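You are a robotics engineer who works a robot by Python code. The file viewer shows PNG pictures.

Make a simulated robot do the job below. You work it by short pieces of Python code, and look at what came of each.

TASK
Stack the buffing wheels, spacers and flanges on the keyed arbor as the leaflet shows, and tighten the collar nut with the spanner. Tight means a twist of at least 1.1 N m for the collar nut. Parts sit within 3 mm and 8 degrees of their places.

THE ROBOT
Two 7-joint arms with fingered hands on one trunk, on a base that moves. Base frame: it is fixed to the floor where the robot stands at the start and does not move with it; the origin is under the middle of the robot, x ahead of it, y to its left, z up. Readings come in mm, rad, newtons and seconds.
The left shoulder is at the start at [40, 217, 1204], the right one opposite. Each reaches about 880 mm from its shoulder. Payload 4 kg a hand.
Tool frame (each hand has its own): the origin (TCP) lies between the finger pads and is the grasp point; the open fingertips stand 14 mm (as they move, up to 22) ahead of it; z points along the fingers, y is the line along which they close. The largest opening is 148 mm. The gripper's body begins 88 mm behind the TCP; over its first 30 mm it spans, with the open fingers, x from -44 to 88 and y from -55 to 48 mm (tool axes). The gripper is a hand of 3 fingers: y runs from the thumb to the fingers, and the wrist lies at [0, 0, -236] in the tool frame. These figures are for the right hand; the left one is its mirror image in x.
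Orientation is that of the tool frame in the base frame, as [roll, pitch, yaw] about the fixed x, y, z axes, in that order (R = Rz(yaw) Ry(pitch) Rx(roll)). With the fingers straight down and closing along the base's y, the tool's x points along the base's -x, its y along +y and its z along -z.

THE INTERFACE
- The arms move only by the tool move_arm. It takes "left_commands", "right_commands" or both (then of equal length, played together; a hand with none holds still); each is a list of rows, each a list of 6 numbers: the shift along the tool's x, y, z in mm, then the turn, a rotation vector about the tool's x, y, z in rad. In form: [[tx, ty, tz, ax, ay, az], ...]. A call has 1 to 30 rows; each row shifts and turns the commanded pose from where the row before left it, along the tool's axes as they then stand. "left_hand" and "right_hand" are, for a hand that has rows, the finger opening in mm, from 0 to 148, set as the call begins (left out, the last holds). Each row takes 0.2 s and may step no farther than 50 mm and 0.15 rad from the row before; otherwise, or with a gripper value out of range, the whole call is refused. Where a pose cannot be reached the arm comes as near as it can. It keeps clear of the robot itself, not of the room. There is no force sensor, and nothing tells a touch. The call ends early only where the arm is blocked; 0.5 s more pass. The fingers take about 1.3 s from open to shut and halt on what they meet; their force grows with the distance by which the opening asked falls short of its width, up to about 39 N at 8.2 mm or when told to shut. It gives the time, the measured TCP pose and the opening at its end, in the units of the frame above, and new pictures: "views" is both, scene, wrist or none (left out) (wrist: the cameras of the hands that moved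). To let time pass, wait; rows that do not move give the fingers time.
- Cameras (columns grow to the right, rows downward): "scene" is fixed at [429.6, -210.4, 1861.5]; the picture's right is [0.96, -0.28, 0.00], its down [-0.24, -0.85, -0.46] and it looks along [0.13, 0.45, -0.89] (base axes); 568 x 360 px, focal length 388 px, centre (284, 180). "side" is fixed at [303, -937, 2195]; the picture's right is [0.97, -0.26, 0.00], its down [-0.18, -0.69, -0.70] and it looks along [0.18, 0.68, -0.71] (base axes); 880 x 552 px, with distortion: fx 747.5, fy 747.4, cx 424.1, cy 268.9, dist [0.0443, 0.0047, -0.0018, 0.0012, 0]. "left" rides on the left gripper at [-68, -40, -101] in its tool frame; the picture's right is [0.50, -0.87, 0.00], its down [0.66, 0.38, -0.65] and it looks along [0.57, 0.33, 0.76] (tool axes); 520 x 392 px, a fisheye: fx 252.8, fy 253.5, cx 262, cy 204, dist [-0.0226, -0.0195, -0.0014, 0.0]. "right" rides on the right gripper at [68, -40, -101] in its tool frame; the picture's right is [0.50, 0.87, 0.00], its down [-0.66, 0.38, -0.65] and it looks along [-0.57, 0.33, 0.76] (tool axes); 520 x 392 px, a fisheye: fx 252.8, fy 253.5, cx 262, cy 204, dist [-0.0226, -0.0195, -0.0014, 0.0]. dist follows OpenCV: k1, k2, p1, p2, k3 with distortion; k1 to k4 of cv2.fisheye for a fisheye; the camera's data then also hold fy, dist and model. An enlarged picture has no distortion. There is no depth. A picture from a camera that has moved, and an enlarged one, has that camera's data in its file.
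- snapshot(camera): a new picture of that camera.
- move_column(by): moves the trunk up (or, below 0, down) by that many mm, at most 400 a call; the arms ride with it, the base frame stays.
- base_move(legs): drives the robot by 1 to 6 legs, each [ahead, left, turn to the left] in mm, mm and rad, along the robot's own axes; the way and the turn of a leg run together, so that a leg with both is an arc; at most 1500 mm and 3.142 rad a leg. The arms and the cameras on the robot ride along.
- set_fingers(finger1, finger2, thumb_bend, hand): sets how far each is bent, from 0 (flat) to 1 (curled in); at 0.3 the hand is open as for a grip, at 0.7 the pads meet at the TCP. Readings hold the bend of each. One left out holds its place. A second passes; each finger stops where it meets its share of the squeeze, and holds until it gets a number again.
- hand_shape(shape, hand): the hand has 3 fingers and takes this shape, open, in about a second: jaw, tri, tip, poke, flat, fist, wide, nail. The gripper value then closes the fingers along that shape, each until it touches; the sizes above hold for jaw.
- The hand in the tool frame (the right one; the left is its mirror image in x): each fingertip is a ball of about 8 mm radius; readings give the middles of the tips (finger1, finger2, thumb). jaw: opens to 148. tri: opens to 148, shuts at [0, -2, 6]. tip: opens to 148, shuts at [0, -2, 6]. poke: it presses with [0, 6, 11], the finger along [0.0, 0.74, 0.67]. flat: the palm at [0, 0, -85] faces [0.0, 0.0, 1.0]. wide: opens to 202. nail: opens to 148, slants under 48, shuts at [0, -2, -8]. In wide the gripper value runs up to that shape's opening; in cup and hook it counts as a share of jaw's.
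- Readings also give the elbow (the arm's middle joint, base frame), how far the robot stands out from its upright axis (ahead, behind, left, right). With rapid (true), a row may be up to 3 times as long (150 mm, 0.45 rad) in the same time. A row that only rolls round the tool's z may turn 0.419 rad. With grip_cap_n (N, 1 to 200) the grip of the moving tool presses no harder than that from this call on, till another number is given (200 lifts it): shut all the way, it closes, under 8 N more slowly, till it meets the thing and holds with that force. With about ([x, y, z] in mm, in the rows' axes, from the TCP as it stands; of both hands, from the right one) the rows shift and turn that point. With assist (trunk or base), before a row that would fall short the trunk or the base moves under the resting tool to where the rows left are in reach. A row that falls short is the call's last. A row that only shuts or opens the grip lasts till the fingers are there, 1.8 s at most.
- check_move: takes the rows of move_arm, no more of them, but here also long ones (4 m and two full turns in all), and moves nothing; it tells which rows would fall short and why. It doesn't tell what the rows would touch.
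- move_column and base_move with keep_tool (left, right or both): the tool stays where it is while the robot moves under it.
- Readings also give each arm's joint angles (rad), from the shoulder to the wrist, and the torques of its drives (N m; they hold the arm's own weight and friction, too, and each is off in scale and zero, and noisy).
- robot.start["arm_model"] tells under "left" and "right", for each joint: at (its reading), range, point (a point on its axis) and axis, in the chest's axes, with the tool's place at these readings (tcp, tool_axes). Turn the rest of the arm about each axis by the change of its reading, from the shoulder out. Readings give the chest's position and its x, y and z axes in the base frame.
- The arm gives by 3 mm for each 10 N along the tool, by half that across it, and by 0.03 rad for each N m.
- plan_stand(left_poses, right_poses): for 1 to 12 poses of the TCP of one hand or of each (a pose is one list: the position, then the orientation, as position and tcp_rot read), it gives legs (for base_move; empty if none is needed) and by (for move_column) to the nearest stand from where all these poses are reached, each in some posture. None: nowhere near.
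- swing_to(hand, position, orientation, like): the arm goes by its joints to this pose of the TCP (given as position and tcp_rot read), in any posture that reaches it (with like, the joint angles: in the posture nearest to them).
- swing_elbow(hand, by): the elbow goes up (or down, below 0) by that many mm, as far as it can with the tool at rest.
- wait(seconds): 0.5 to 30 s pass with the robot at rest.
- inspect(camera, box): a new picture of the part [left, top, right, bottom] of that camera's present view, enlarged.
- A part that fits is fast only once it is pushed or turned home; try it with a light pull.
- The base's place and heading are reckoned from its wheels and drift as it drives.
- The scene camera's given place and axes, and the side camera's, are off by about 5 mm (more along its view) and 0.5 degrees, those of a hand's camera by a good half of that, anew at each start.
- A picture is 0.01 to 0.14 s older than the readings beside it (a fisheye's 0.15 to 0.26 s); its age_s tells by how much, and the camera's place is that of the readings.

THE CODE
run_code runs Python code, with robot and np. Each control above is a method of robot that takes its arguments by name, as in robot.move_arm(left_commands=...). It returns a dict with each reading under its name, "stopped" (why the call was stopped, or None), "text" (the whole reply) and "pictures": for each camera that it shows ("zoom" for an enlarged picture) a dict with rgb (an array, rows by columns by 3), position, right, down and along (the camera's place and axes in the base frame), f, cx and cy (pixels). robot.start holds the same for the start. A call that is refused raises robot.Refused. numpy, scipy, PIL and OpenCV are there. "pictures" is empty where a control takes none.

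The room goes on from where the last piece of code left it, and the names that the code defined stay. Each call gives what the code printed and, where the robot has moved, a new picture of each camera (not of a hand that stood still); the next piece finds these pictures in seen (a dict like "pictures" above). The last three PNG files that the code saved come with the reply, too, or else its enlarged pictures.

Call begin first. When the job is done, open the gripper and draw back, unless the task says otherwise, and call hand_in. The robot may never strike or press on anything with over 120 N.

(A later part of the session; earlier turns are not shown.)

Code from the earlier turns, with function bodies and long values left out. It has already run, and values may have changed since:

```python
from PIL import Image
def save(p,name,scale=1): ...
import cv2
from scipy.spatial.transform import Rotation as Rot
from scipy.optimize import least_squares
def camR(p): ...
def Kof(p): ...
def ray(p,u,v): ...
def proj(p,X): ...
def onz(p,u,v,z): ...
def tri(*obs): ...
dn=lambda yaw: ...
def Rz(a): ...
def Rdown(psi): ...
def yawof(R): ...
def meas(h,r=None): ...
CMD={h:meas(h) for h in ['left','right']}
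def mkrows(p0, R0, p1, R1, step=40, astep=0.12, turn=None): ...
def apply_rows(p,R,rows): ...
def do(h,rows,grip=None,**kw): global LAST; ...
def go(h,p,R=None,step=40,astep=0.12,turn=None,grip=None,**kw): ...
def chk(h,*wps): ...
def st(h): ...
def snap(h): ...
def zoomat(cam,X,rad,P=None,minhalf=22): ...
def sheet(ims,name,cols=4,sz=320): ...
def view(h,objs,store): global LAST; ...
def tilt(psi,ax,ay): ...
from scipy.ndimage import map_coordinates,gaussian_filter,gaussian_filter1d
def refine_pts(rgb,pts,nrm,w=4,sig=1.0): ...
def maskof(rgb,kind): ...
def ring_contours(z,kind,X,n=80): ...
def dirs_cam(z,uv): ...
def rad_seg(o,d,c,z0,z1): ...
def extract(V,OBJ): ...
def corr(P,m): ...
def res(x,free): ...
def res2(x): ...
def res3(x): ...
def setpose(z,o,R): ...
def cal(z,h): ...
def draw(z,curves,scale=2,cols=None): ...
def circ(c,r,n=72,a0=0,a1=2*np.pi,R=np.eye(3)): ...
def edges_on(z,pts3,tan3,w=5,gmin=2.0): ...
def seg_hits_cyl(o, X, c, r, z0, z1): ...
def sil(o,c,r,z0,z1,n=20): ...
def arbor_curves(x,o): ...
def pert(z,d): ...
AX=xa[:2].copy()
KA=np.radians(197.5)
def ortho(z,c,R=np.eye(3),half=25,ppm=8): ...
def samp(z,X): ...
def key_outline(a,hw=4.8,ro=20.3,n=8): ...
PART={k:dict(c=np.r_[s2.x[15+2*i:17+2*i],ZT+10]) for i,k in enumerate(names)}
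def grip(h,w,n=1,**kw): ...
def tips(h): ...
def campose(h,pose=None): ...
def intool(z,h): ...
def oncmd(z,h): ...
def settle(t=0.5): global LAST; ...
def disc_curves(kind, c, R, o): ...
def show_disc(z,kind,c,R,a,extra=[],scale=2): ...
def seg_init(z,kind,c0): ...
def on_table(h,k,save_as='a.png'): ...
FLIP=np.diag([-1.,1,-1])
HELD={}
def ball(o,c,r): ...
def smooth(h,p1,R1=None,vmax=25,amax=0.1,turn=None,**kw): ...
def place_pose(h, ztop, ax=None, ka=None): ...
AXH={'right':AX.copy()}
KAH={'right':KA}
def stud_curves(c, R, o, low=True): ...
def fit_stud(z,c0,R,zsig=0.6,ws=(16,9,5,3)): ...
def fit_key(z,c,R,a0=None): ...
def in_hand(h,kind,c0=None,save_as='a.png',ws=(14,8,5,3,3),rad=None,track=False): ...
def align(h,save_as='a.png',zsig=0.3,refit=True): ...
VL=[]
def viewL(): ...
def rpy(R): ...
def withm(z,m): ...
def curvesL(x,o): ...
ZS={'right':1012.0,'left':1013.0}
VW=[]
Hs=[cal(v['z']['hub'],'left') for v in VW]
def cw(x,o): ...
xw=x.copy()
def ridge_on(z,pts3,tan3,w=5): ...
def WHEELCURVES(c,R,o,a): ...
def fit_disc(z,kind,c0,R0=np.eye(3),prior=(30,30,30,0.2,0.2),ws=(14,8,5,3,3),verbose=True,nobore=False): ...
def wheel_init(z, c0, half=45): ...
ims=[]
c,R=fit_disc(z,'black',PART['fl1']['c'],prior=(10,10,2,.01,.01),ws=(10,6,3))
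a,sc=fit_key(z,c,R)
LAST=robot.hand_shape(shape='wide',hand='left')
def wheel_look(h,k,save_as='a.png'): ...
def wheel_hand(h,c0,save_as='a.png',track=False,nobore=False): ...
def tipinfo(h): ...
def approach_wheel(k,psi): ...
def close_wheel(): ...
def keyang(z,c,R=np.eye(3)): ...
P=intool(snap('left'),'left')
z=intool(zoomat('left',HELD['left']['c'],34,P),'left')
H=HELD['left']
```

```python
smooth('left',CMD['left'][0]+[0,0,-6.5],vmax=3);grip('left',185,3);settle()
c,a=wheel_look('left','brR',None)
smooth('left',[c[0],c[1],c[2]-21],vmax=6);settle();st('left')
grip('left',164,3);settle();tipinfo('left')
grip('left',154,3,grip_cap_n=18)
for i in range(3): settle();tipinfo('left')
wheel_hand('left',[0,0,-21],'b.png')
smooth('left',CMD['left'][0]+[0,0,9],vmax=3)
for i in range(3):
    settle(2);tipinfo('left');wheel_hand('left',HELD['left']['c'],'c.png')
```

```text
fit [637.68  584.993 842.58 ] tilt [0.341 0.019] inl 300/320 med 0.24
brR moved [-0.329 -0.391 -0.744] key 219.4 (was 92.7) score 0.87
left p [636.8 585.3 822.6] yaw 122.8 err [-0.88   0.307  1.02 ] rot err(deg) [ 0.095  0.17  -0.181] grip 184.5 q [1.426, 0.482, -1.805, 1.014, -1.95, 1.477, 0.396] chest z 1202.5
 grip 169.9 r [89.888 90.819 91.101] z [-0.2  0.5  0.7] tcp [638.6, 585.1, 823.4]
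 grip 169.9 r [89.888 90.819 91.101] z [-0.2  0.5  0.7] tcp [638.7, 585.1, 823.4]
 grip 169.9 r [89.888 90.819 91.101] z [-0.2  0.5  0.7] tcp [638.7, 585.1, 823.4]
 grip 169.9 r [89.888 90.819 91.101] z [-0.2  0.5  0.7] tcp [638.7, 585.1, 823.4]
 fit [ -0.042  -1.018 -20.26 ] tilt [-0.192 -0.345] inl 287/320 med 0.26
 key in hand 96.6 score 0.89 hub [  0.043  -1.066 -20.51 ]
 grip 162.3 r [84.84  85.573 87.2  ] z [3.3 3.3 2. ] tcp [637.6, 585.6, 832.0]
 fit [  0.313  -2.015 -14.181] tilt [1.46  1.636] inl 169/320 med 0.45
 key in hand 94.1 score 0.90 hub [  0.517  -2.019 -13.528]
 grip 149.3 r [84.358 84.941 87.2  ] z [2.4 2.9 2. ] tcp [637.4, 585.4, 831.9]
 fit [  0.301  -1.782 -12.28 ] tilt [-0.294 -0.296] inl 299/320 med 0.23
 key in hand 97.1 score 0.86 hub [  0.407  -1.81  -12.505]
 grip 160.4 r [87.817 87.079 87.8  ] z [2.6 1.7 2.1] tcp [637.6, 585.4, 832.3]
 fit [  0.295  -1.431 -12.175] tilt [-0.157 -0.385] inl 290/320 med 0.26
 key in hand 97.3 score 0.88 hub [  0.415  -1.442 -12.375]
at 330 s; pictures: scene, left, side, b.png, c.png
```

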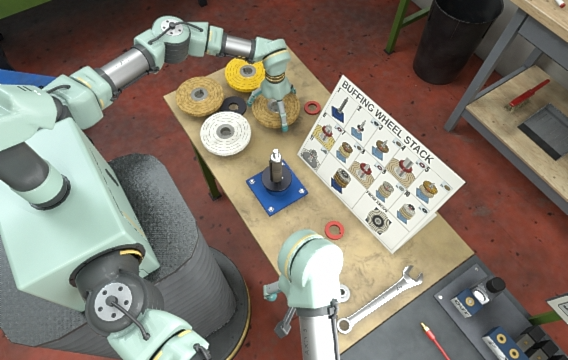

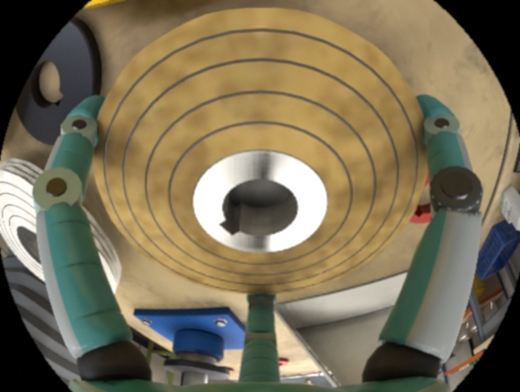

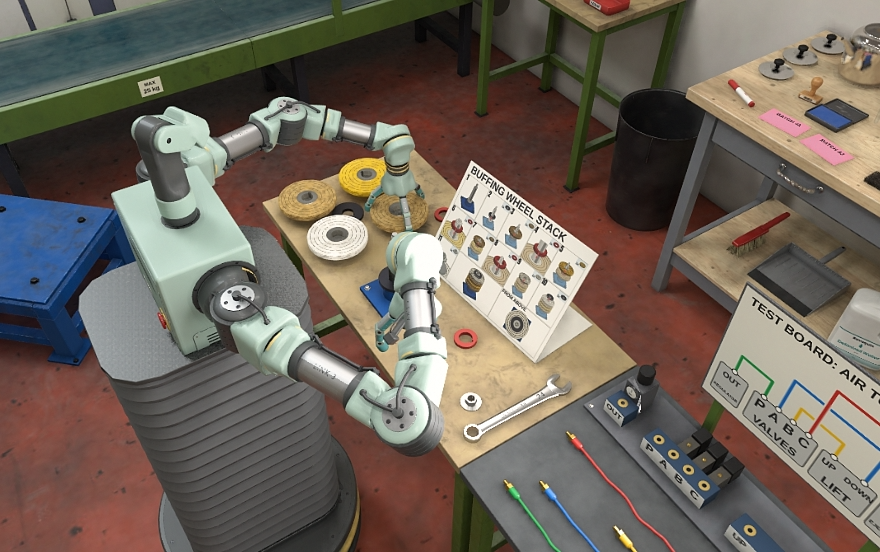

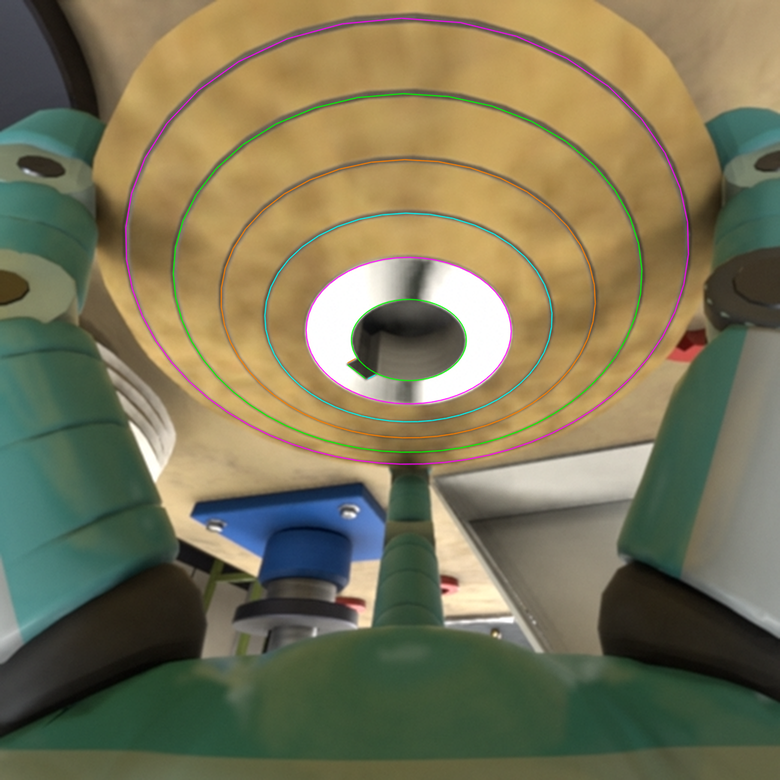

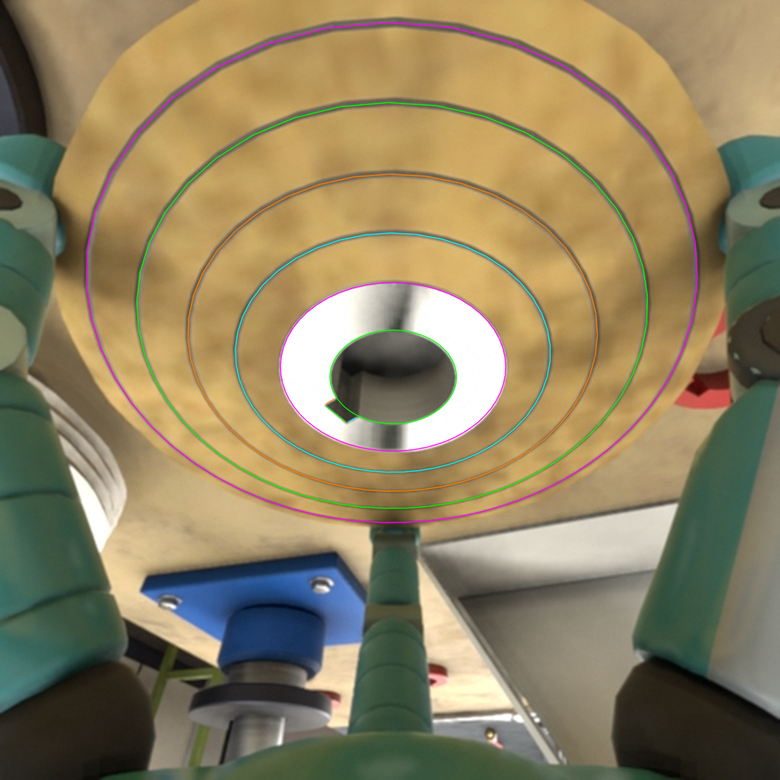

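```python
grip('left',182,3,grip_cap_n=200);settle()
c,a=wheel_look('left','brR',None)
smooth('left',[c[0],c[1],c[2]-11],vmax=6);settle();st('left')
def series(h,n=5):
    out=[]
    for i in range(n):
        do(h,[[0]*6]);T=np.array(LAST[h+'_fingertips']);out.append('%.1f|%s'%(LAST[h+'_grip_width'],','.join('%.1f'%r for r in np.hypot(T[:,0],T[:,1]))))
    print('  ',' ; '.join(out),'t',LAST['time'],LAST[h+'_bend'])
for w in (166,162,158,155):
    grip('left',w,2);print(w);series('left')
wheel_hand('left',[0,0,-11],'b.png')
```

```text
fit [639.072 585.422 842.896] tilt [0.334 0.038] inl 298/320 med 0.24
brR moved [1.391 0.429 0.316] key 220.1 (was 219.4) score 0.87
left p [639.1 585.6 831.8] yaw 122.8 err [ 0.028  0.178 -0.096] rot err(deg) [ 0.095  0.17  -0.181] grip 181.0 q [1.443, 0.485, -1.806, 1.019, -1.948, 1.494, 0.389] chest z 1202.6
166
   167.0|92.4,91.3,90.6 ; 167.9|91.1,91.3,90.6 ; 167.9|91.1,91.3,90.6 ; 167.9|91.1,91.3,90.6 ; 167.9|91.1,91.3,90.6 t 336.6 [0.23, 0.22, 0.18]
162
   150.5|85.0,84.6,85.1 ; 164.2|88.9,88.1,90.0 ; 161.0|86.5,85.7,87.3 ; 163.9|90.5,87.6,89.4 ; 160.4|86.9,85.8,88.5 t 342.3 [0.26, 0.27, 0.22]
158
   160.9|87.3,84.9,86.3 ; 162.3|87.3,84.9,86.3 ; 159.8|87.3,87.2,88.0 ; 160.2|87.3,85.7,87.9 ; 156.2|85.6,85.4,85.6 t 347.8 [0.27, 0.28, 0.23]
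155
   158.8|86.8,85.9,86.0 ; 154.1|85.5,85.0,86.0 ; 148.4|84.4,84.6,85.3 ; 148.4|84.4,84.6,85.3 ; 148.8|84.6,84.6,85.3 t 353.3 [0.28, 0.29, 0.23]
 fit [ -0.326  -0.945 -10.07 ] tilt [-0.143 -0.376] inl 295/320 med 0.25
 key in hand 98.1 score 0.88 hub [ -0.215  -0.947 -10.259]
at 353 s; pictures: scene, left, side, b.png
```

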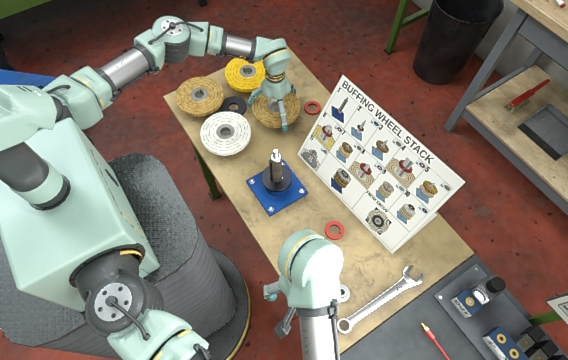

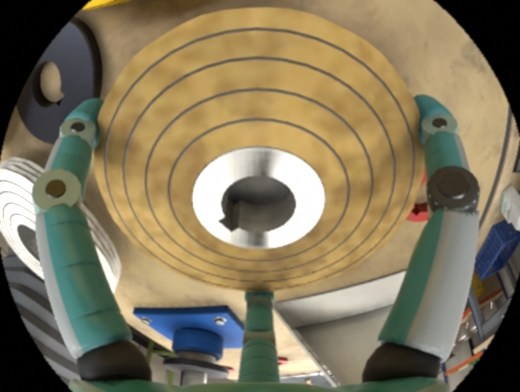

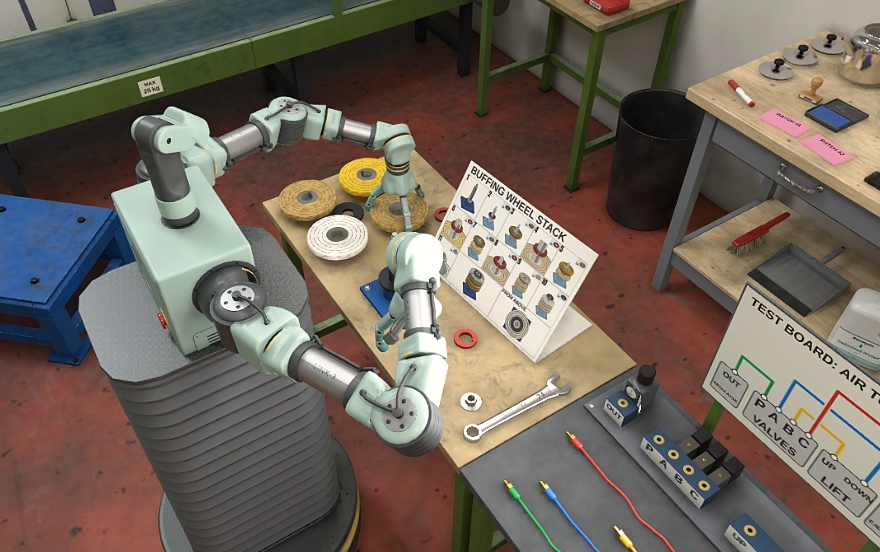

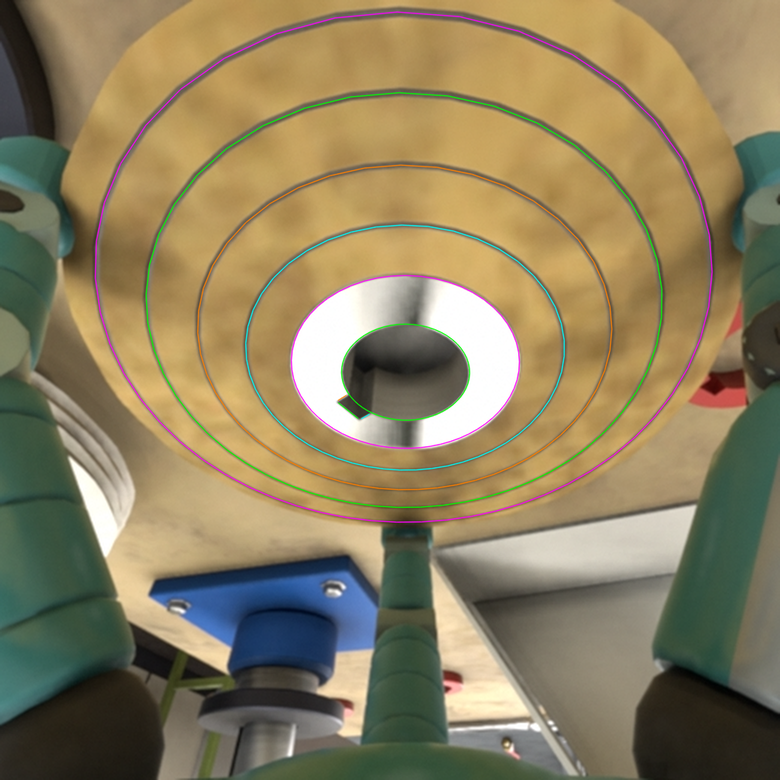

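```python
grip('left',182,3);settle()
smooth('left',CMD['left'][0]+[0,0,70],vmax=20);settle()
for w in (162,156): grip('left',w,2);print(w);series('left',3)
ims=[snap('left')]
for b in (0.3,0.27,0.24,0.2,0.15):
    LAST=robot.set_fingers(finger1=b,finger2=b,thumb_bend=b,hand='left');settle();print(b,LAST['left_bend'],LAST['left_shape']);tipinfo('left');ims.append(snap('left'))
sheet(ims,'a.png',3,520)
```

```text
162
   159.5|88.4,89.2,88.6 ; 159.5|88.4,89.2,88.6 ; 159.5|88.4,89.2,88.6 t 359.9 [0.25, 0.24, 0.22]
156
   149.2|85.9,85.3,85.9 ; 149.1|85.9,85.3,85.9 ; 149.1|85.9,85.3,85.9 t 361.5 [0.27, 0.27, 0.31]
0.3 [0.3, 0.3, 0.29] fingers
 grip 126.7 r [82.088 82.508 81.5  ] z [6.  6.4 5.9] tcp [639.7, 586.0, 902.1]
0.27 [0.27, 0.27, 0.28] fingers
 grip 133.2 r [85.975 84.804 85.7  ] z [5.4 5.1 4. ] tcp [639.7, 586.0, 902.1]
0.24 [0.24, 0.24, 0.23] fingers
 grip 138.8 r [89.344 88.786 88.1  ] z [3.1 2.6 1.9] tcp [639.7, 586.0, 902.1]
0.2 [0.2, 0.2, 0.1] fingers
 grip 147.0 r [94.168 93.115 93.501] z [1.5 0.  0.1] tcp [639.7, 586.0, 902.1]
0.15 [0.15, 0.15, 0.06] fingers
 grip 156.8 r [99.228 98.645 99.301] z [-2.6 -2.8 -3.6] tcp [639.7, 586.0, 902.1]
at 369 s; pictures: scene, left, side, a.png
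```

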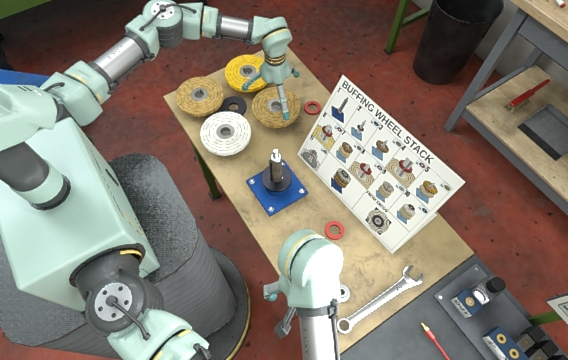

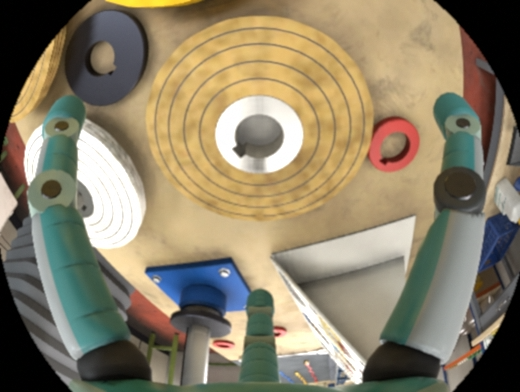

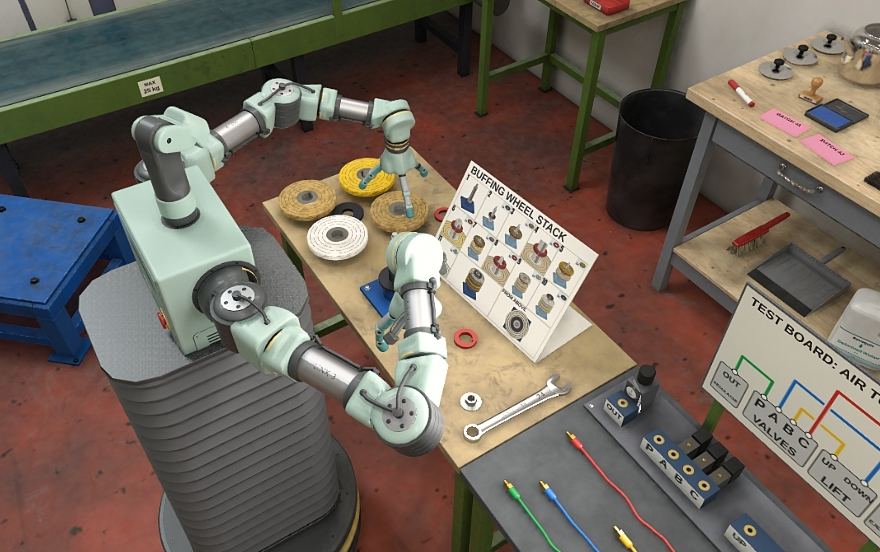

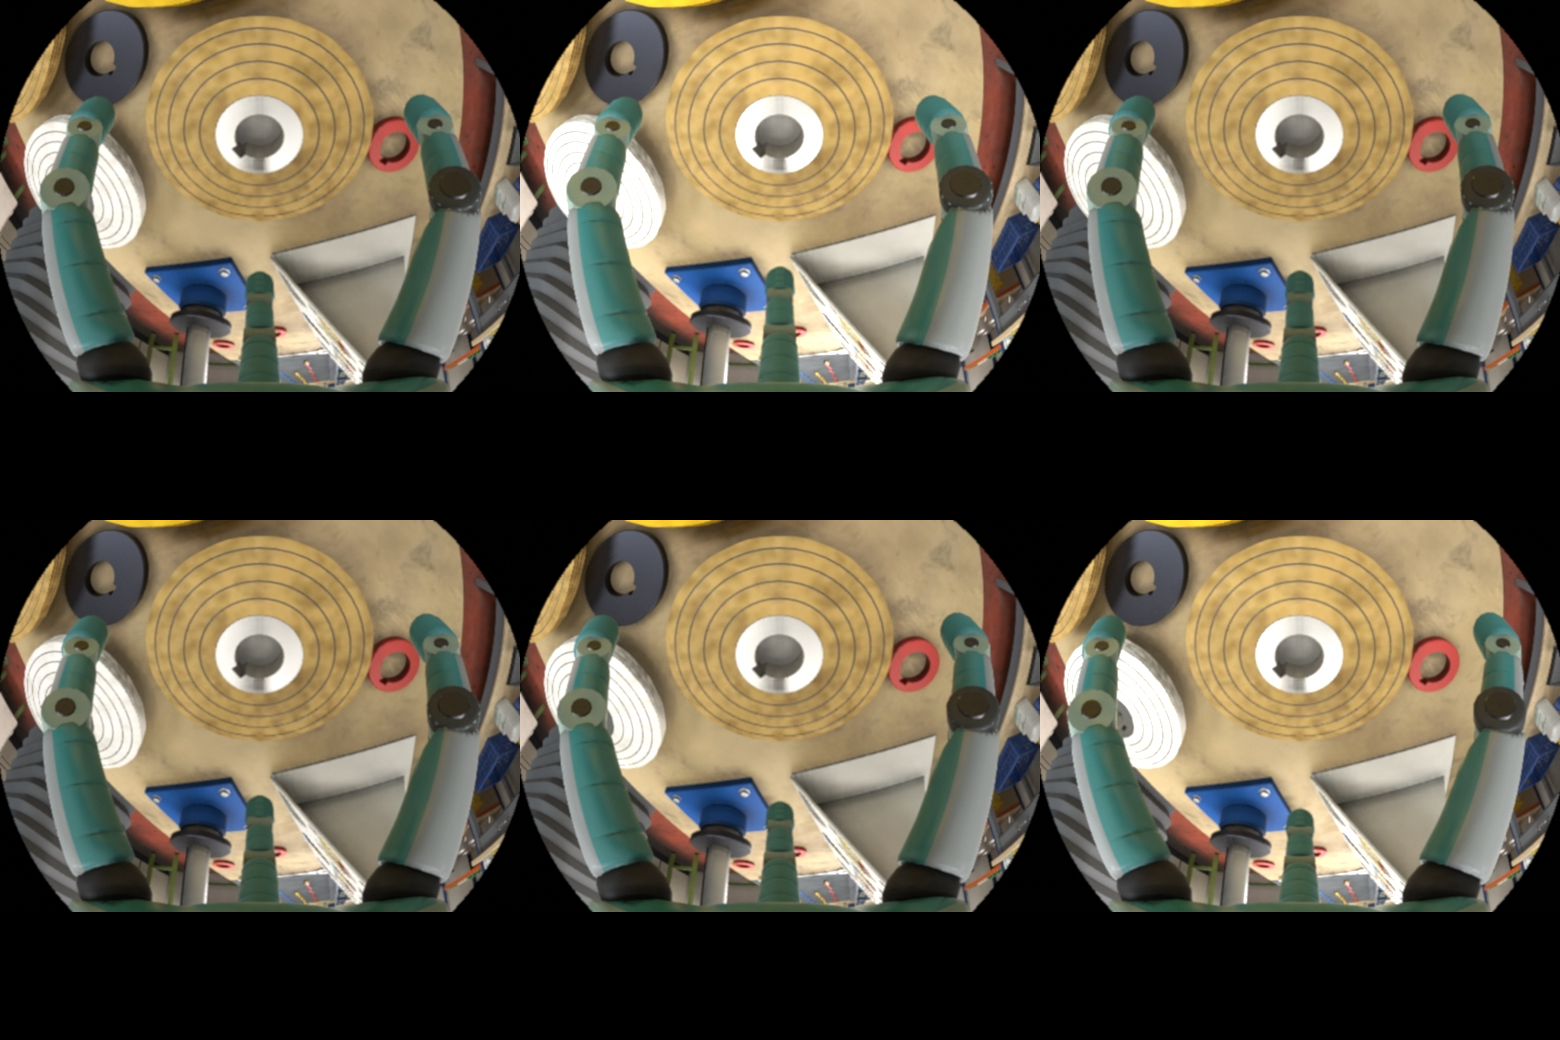

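```python
def fingers(h,b,t=None):
    global LAST
    LAST=robot.set_fingers(finger1=b,finger2=b,thumb_bend=b if t is None else t,hand=h)
c,a=wheel_look('left','brR',None)
smooth('left',[c[0],c[1],c[2]+16],vmax=20);settle();c,a=wheel_look('left','brR',None)
smooth('left',[c[0],c[1],c[2]-11],vmax=8);settle();st('left')
fingers('left',0.22);settle();tipinfo('left')
fingers('left',0.33);series('left',4)
wheel_hand('left',[0,0,-11],'b.png')
smooth('left',CMD['left'][0]+[0,0,7],vmax=3)
for i in range(3):
    settle(2);tipinfo('left');wheel_hand('left',HELD['left']['c'],'c.png')
```

```text
fit [639.647 586.024 843.005] tilt [ 0.394 -0.005] inl 317/320 med 0.24
brR moved [0.575 0.602 0.109] key 220.9 (was 220.1) score 0.89
 fit [639.045 585.493 842.818] tilt [0.392 0.057] inl 312/320 med 0.24
brR moved [-0.602 -0.531 -0.186] key 220.8 (was 220.9) score 0.86
left p [639.1 586.  833.1] yaw 122.9 err [0.055 0.507 1.282] rot err(deg) [-0.081  0.125 -0.124] grip 156.8 q [1.445, 0.485, -1.806, 1.018, -1.946, 1.494, 0.387] chest z 1202.6
 grip 143.6 r [92.195 91.64  90.9  ] z [0.2 1.1 1.3] tcp [639.1, 585.9, 833.3]
   134.5|83.3,83.0,89.6 ; 134.5|83.3,83.0,89.6 ; 134.5|83.3,83.0,89.6 ; 134.5|83.3,83.0,89.6 t 376.2 [0.3, 0.3, 0.19]
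 fit [  0.298  -4.045 -11.302] tilt [-0.069 -0.38 ] inl 294/320 med 0.25
 key in hand 98.2 score 0.82 hub [  0.411  -4.03  -11.501]
 grip 134.5 r [83.32  83.049 91.   ] z [3.1 3.2 0.5] tcp [639.2, 586.5, 839.3]
 fit [  0.286  -4.11  -11.21 ] tilt [-0.06  -0.439] inl 302/320 med 0.26
 key in hand 98.2 score 0.84 hub [  0.398  -4.06  -11.364]
 grip 134.5 r [83.32  83.049 91.   ] z [3.1 3.2 0.5] tcp [639.2, 586.5, 839.3]
 fit [  0.29   -4.11  -11.202] tilt [-0.035 -0.404] inl 280/320 med 0.26
 key in hand 98.2 score 0.84 hub [  0.403  -4.057 -11.357]
 grip 134.5 r [83.32  83.049 91.   ] z [3.1 3.2 0.5] tcp [639.2, 586.5, 839.3]
 fit [  0.291  -4.111 -11.202] tilt [-0.029 -0.403] inl 283/320 med 0.26
 key in hand 98.2 score 0.85 hub [  0.4    -4.057 -11.359]
at 384 s; pictures: scene, left, side, b.png, c.png
```

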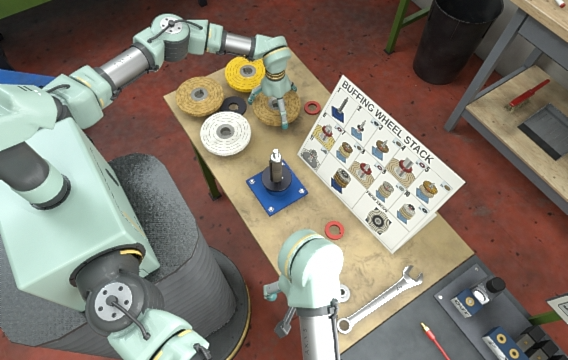

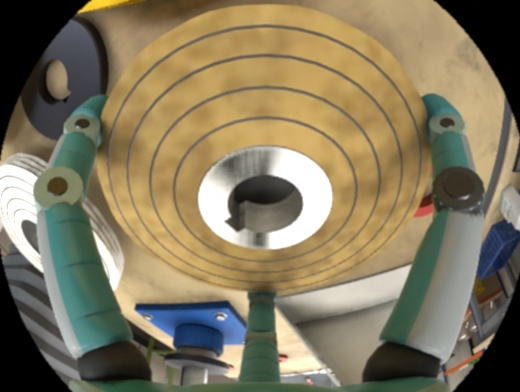

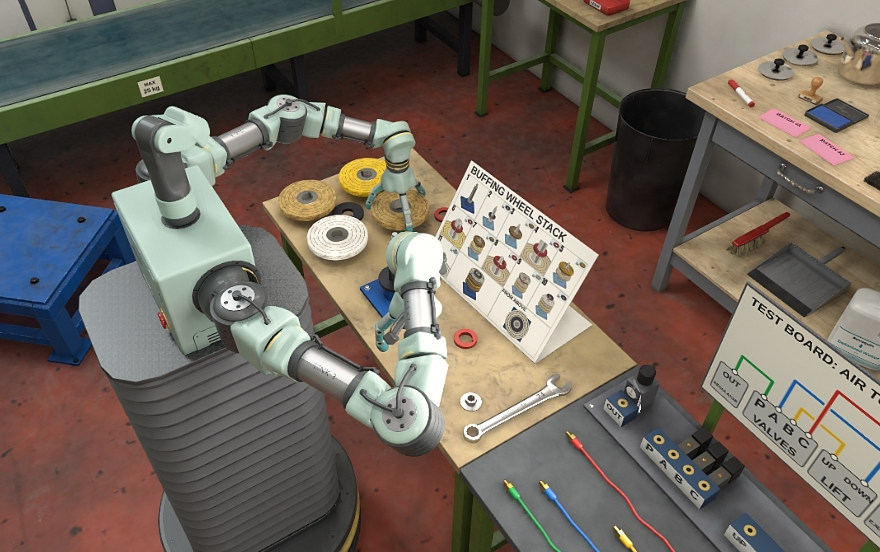

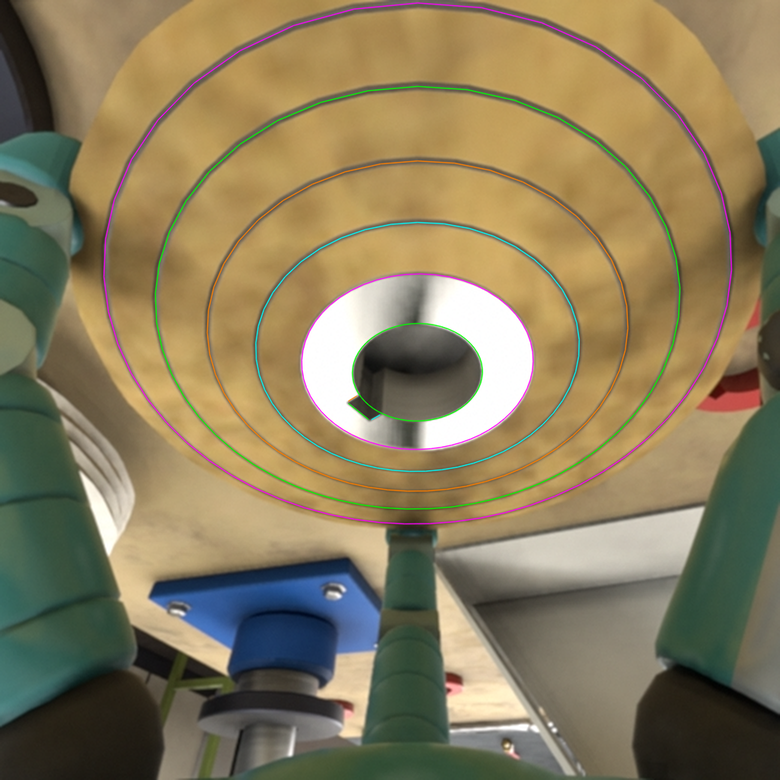

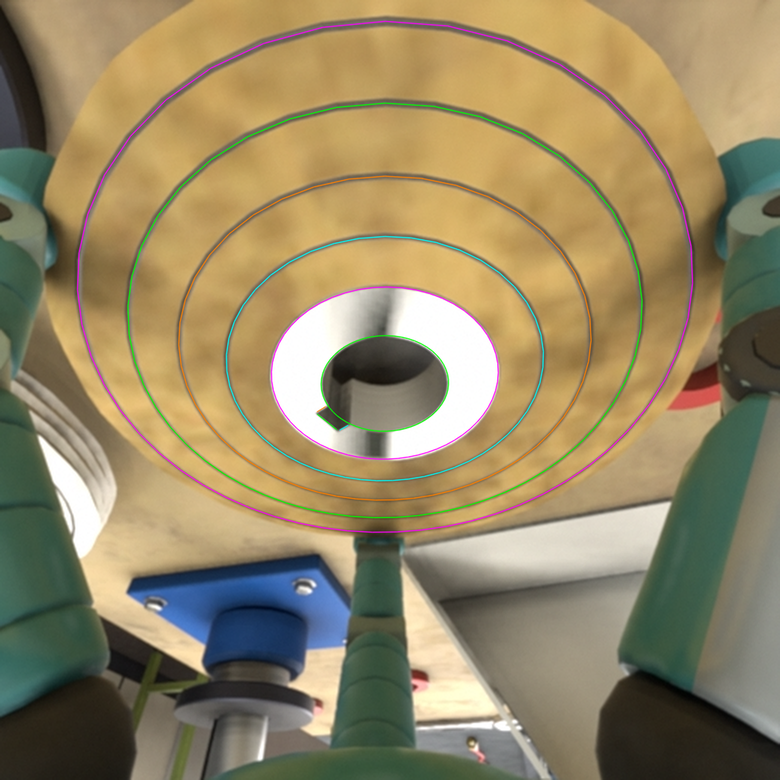

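```python
def place_pose(h,ztop,ax=None,ka=None,level=True):
    H=HELD[h];ax=AXH[h] if ax is None else ax;ka=KAH[h] if ka is None else ka
    R=Rz(ka)@H['R'].T
    if level: R=Rdown(yawof(R))
    return np.r_[ax,ztop]-R@H['c'],R
def align(h,save_as='a.png',zsig=0.3,refit=True):
    H=HELD[h];kind=H['kind']
    if refit:
        if kind=='wheel': wheel_hand(h,H['c'],None,track=True)
        else: in_hand(h,kind,c0=H['c'],save_as=None,ws=(8,5,3,3),track=True)
        H=HELD[h]
    p,R=CMD[h];c0=R.T@(np.r_[AXH[h],ZS[h]]-p)
    z2=intool(zoomat(h,(c0+H['c'])/2,max(33 if kind=='wheel' else 27,np.linalg.norm(c0-H['c'])*0.35+18),intool(snap(h),h)),h)
    # the same picture for bore and stud
    cb,Rb=fit_disc(z2,kind,H['c'],H['R'],prior=(1,1,.15,.002,.002),ws=(6,4,3),verbose=False)
    cs,n,N=fit_stud(z2,c0,R.T,zsig,ws=(24,14,8,5,3))
    sw=p+R@cs;hw=p+R@cb
    kw=R@H['R'][:,0];nw=R@H['R'][:,2]
    print(' stud',sw,'inl %d/%d'%(n,N),'bore top',hw,'offset',(sw-hw)[:2],'key %.1f'%(np.degrees(np.arctan2(kw[1],kw[0]))%360),'tilt',np.degrees(nw[:2]))
    if save_as: save(draw(z2,[circ(cb,16.43,R=H['R'])]+stud_curves(cs,R.T,z2['position'])+[cb+k@H['R'].T for k in key_outline(0,4.65,20.3)]),save_as,0.75)
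    return sw,hw
def carry(h,zc,zt,via=None):
    p,R=place_pose(h,zc);q=CMD[h][0].copy();q[2]=p[2]
    t=chk(h,(q,CMD[h][1]),(p,R),(p-[0,0,zc-950],R));print(t.split('\n')[0],np.degrees(yawof(R)));assert t.startswith('every')
    smooth(h,q,vmax=35);smooth(h,p,R,vmax=35,amax=0.18)
    p,R=place_pose(h,zt);smooth(h,p,R,vmax=15);settle();st(h)
    return align(h)
sw,hw=carry('left',1055,1007)
```

```text
every row is in reach 99.26295354653027
left p [563.7 311.7 996.4] yaw 99.5 err [ 0.478 -0.411  0.602] rot err(deg) [-0.156  0.241  0.236] grip 134.2 q [1.73, 0.258, -1.696, 1.705, -1.976, 1.766, 0.759] chest z 1204.6
 fit [  0.285  -4.491 -10.9  ] tilt [ 0.174 -0.393] inl 290/320 med 0.25
 key in hand 98.3 score 1.00 hub [  0.432  -4.468 -11.071]
 stud [ 566.444  312.296 1012.763] inl 57/64 bore top [ 567.703  312.355 1006.86 ] offset [-1.259 -0.058] key 197.6 tilt [ 0.235 -0.36 ]
at 391 s; pictures: scene, left, side, a.png
```

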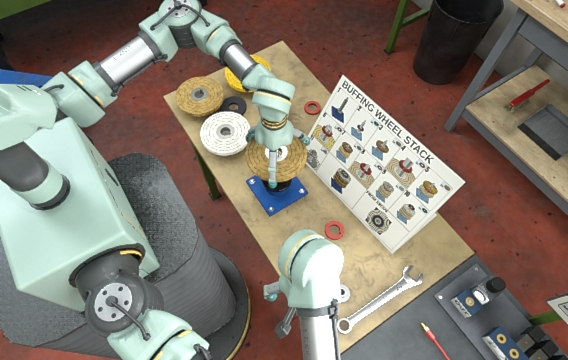

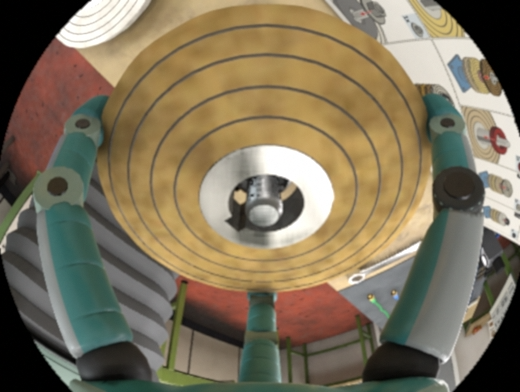

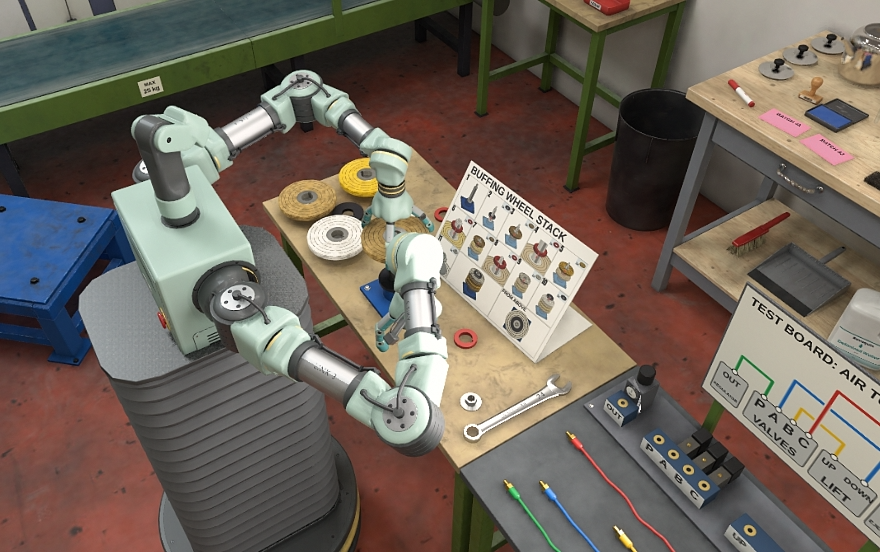

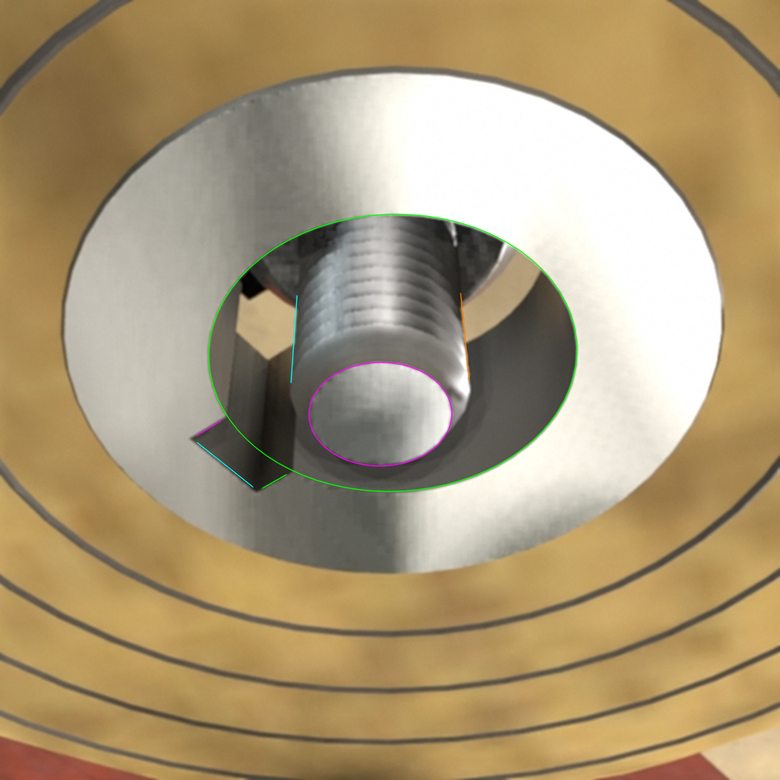

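```python
def shift(h,sw,hw,gain=1.0,dz=0):
    p,R=CMD[h];d=(sw-hw)[:2]*gain;smooth(h,p+np.r_[d,dz],vmax=5);settle();AXH[h]=sw[:2].copy()
def descend(h,tops):
    ims=[]
    for zt_ in tops:
        p,R=CMD[h];cur=(p+R@HELD[h]['c'])[2];q=p+[0,0,zt_-cur];c_old=HELD[h]['c'].copy()
        smooth(h,q,vmax=3.5);settle();st(h)
        sw,hw=align(h);ims.append(np.array(Image.open('a.png')))
        if np.linalg.norm(HELD[h]['c']-c_old)>1.5 or LAST[h+'_position'][2]-q[2]>3.2:
            print('RESISTANCE');sheet(ims,'a.png',3,500);return False
    sheet(ims,'a.png',3,500);return True
shift('left',sw,hw,dz=-1.5);sw,hw=align('left')
assert np.linalg.norm((sw-hw)[:2])<1.0
shift('left',sw,hw,0.7)
ok=descend('left',(998,990,976))
```

```text
fit [  0.284  -4.48  -10.911] tilt [ 0.163 -0.407] inl 291/320 med 0.25
 key in hand 98.3 score 1.00 hub [  0.434  -4.467 -11.08 ]
 stud [ 565.805  312.413 1012.784] inl 59/64 bore top [ 566.456  312.312 1005.388] offset [-0.651  0.102] key 197.6 tilt [ 0.226 -0.376]
left p [562.5 311.7 988.7] yaw 99.5 err [ 0.993 -0.424  1.611] rot err(deg) [-0.156  0.241  0.236] grip 134.2 q [1.716, 0.26, -1.702, 1.712, -1.986, 1.754, 0.77] chest z 1204.6
 fit [  0.378  -4.497 -10.86 ] tilt [ 0.203 -0.325] inl 283/320 med 0.24
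 key in hand 98.3 score 1.00 hub [  0.539  -4.487 -11.006]
 stud [ 566.404  313.025 1012.924] inl 37/64 bore top [566.045 312.29  998.138] offset [0.359 0.734] key 197.6 tilt [ 0.253 -0.288]
left p [562.3 312.2 982.2] yaw 99.5 err [0.793 0.076 3.06 ] rot err(deg) [-0.156  0.241  0.236] grip 134.2 q [1.702, 0.262, -1.707, 1.717, -1.997, 1.744, 0.78] chest z 1204.6
 fit [  0.538  -4.697 -10.84 ] tilt [ 0.189 -0.312] inl 277/320 med 0.24
 key in hand 98.4 score 1.00 hub [  0.698  -4.678 -10.967]
 stud [ 566.961  313.144 1012.77 ] inl 40/64 bore top [566.258 312.17  990.134] offset [0.703 0.974] key 197.7 tilt [ 0.237 -0.277]
left p [562.3 313.1 965.7] yaw 99.5 err [0.793 0.976 0.54 ] rot err(deg) [-0.137  0.128  0.236] grip 134.2 q [1.677, 0.26, -1.719, 1.716, -2.016, 1.723, 0.791] chest z 1205.7
 fit [  0.657  -4.752 -10.774] tilt [ 0.177 -0.291] inl 272/320 med 0.24
 key in hand 98.4 score 1.00 hub [  0.81   -4.74  -10.892]
 stud [ 566.236  313.366 1012.688] inl 31/64 bore top [566.284 312.033 976.035] offset [-0.048  1.333] key 197.6 tilt [ 0.221 -0.259]
at 398 s; pictures: scene, left, side, a.png
```

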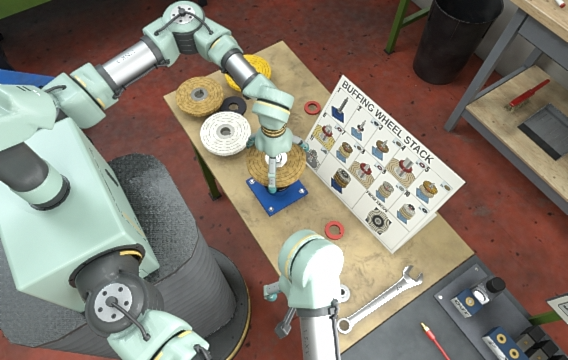

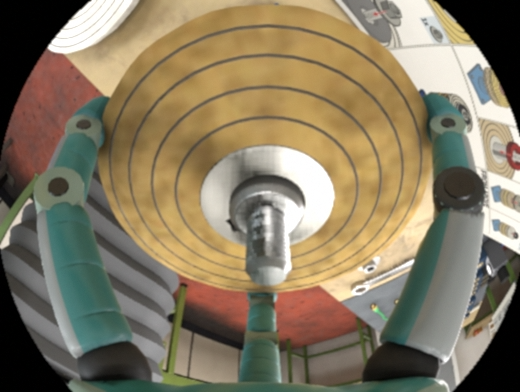

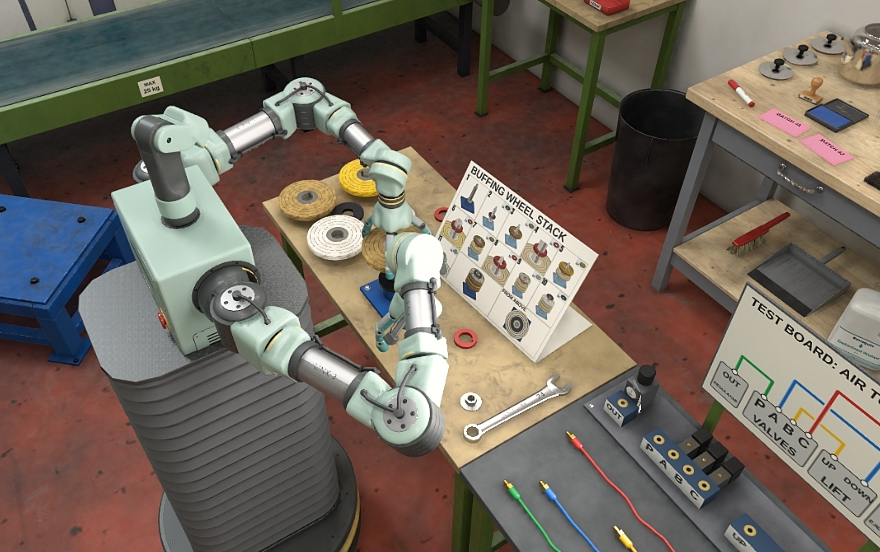

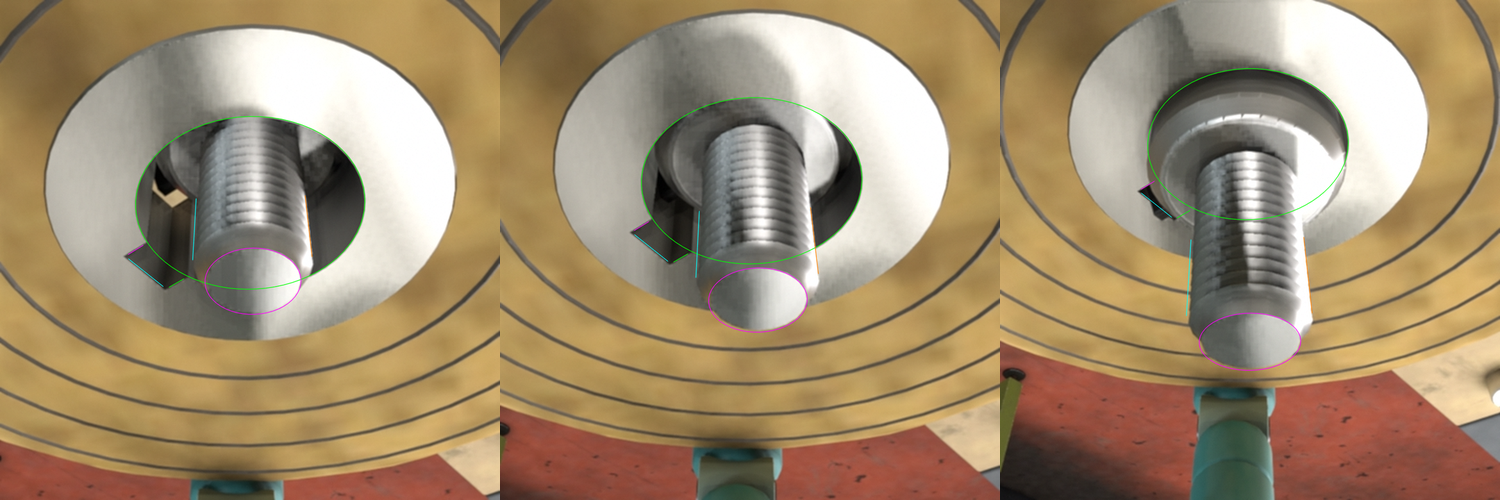

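```python
def seat_check(h,kind,ztop,name='b.png'):
    z=oncmd(zoomat(h,[*AXH[h],ztop],dict(wheel=95,black=58,red=42)[kind]),h)
    c,R_=fit_disc(z,kind,[*AXH[h],ztop],prior=(1.5,1.5,5,.02,.02),ws=(12,8,5,3),nobore=True);save(show_disc(z,kind,c,R_,KA),name,0.75);return c
q=CMD['left'][0]+[0.3,0.5,0];q[2]=933
smooth('left',q,vmax=8);settle();st('left');im0=snap('left')
fingers('left',0.15);settle(1);im1=snap('left')
q[2]=1080;smooth('left',q,vmax=40);settle()
sheet([im0,im1],'a.png',2,520)
seat_check('left','wheel',887)
save(zoomat('side',[*AX,890],110),'c.png')
```

```text
left p [563.3 312.9 934.1] yaw 99.5 err [1.493 0.276 1.1  ] rot err(deg) [-0.043  0.26   0.236] grip 134.3 q [1.62, 0.255, -1.745, 1.707, -2.054, 1.679, 0.812] chest z 1205.7
 fit [567.46  312.082 887.733] tilt [ 0.427 -0.055] inl 226/320 med 0.19
at 405 s; pictures: scene, left, side, a.png, b.png, c.png
```

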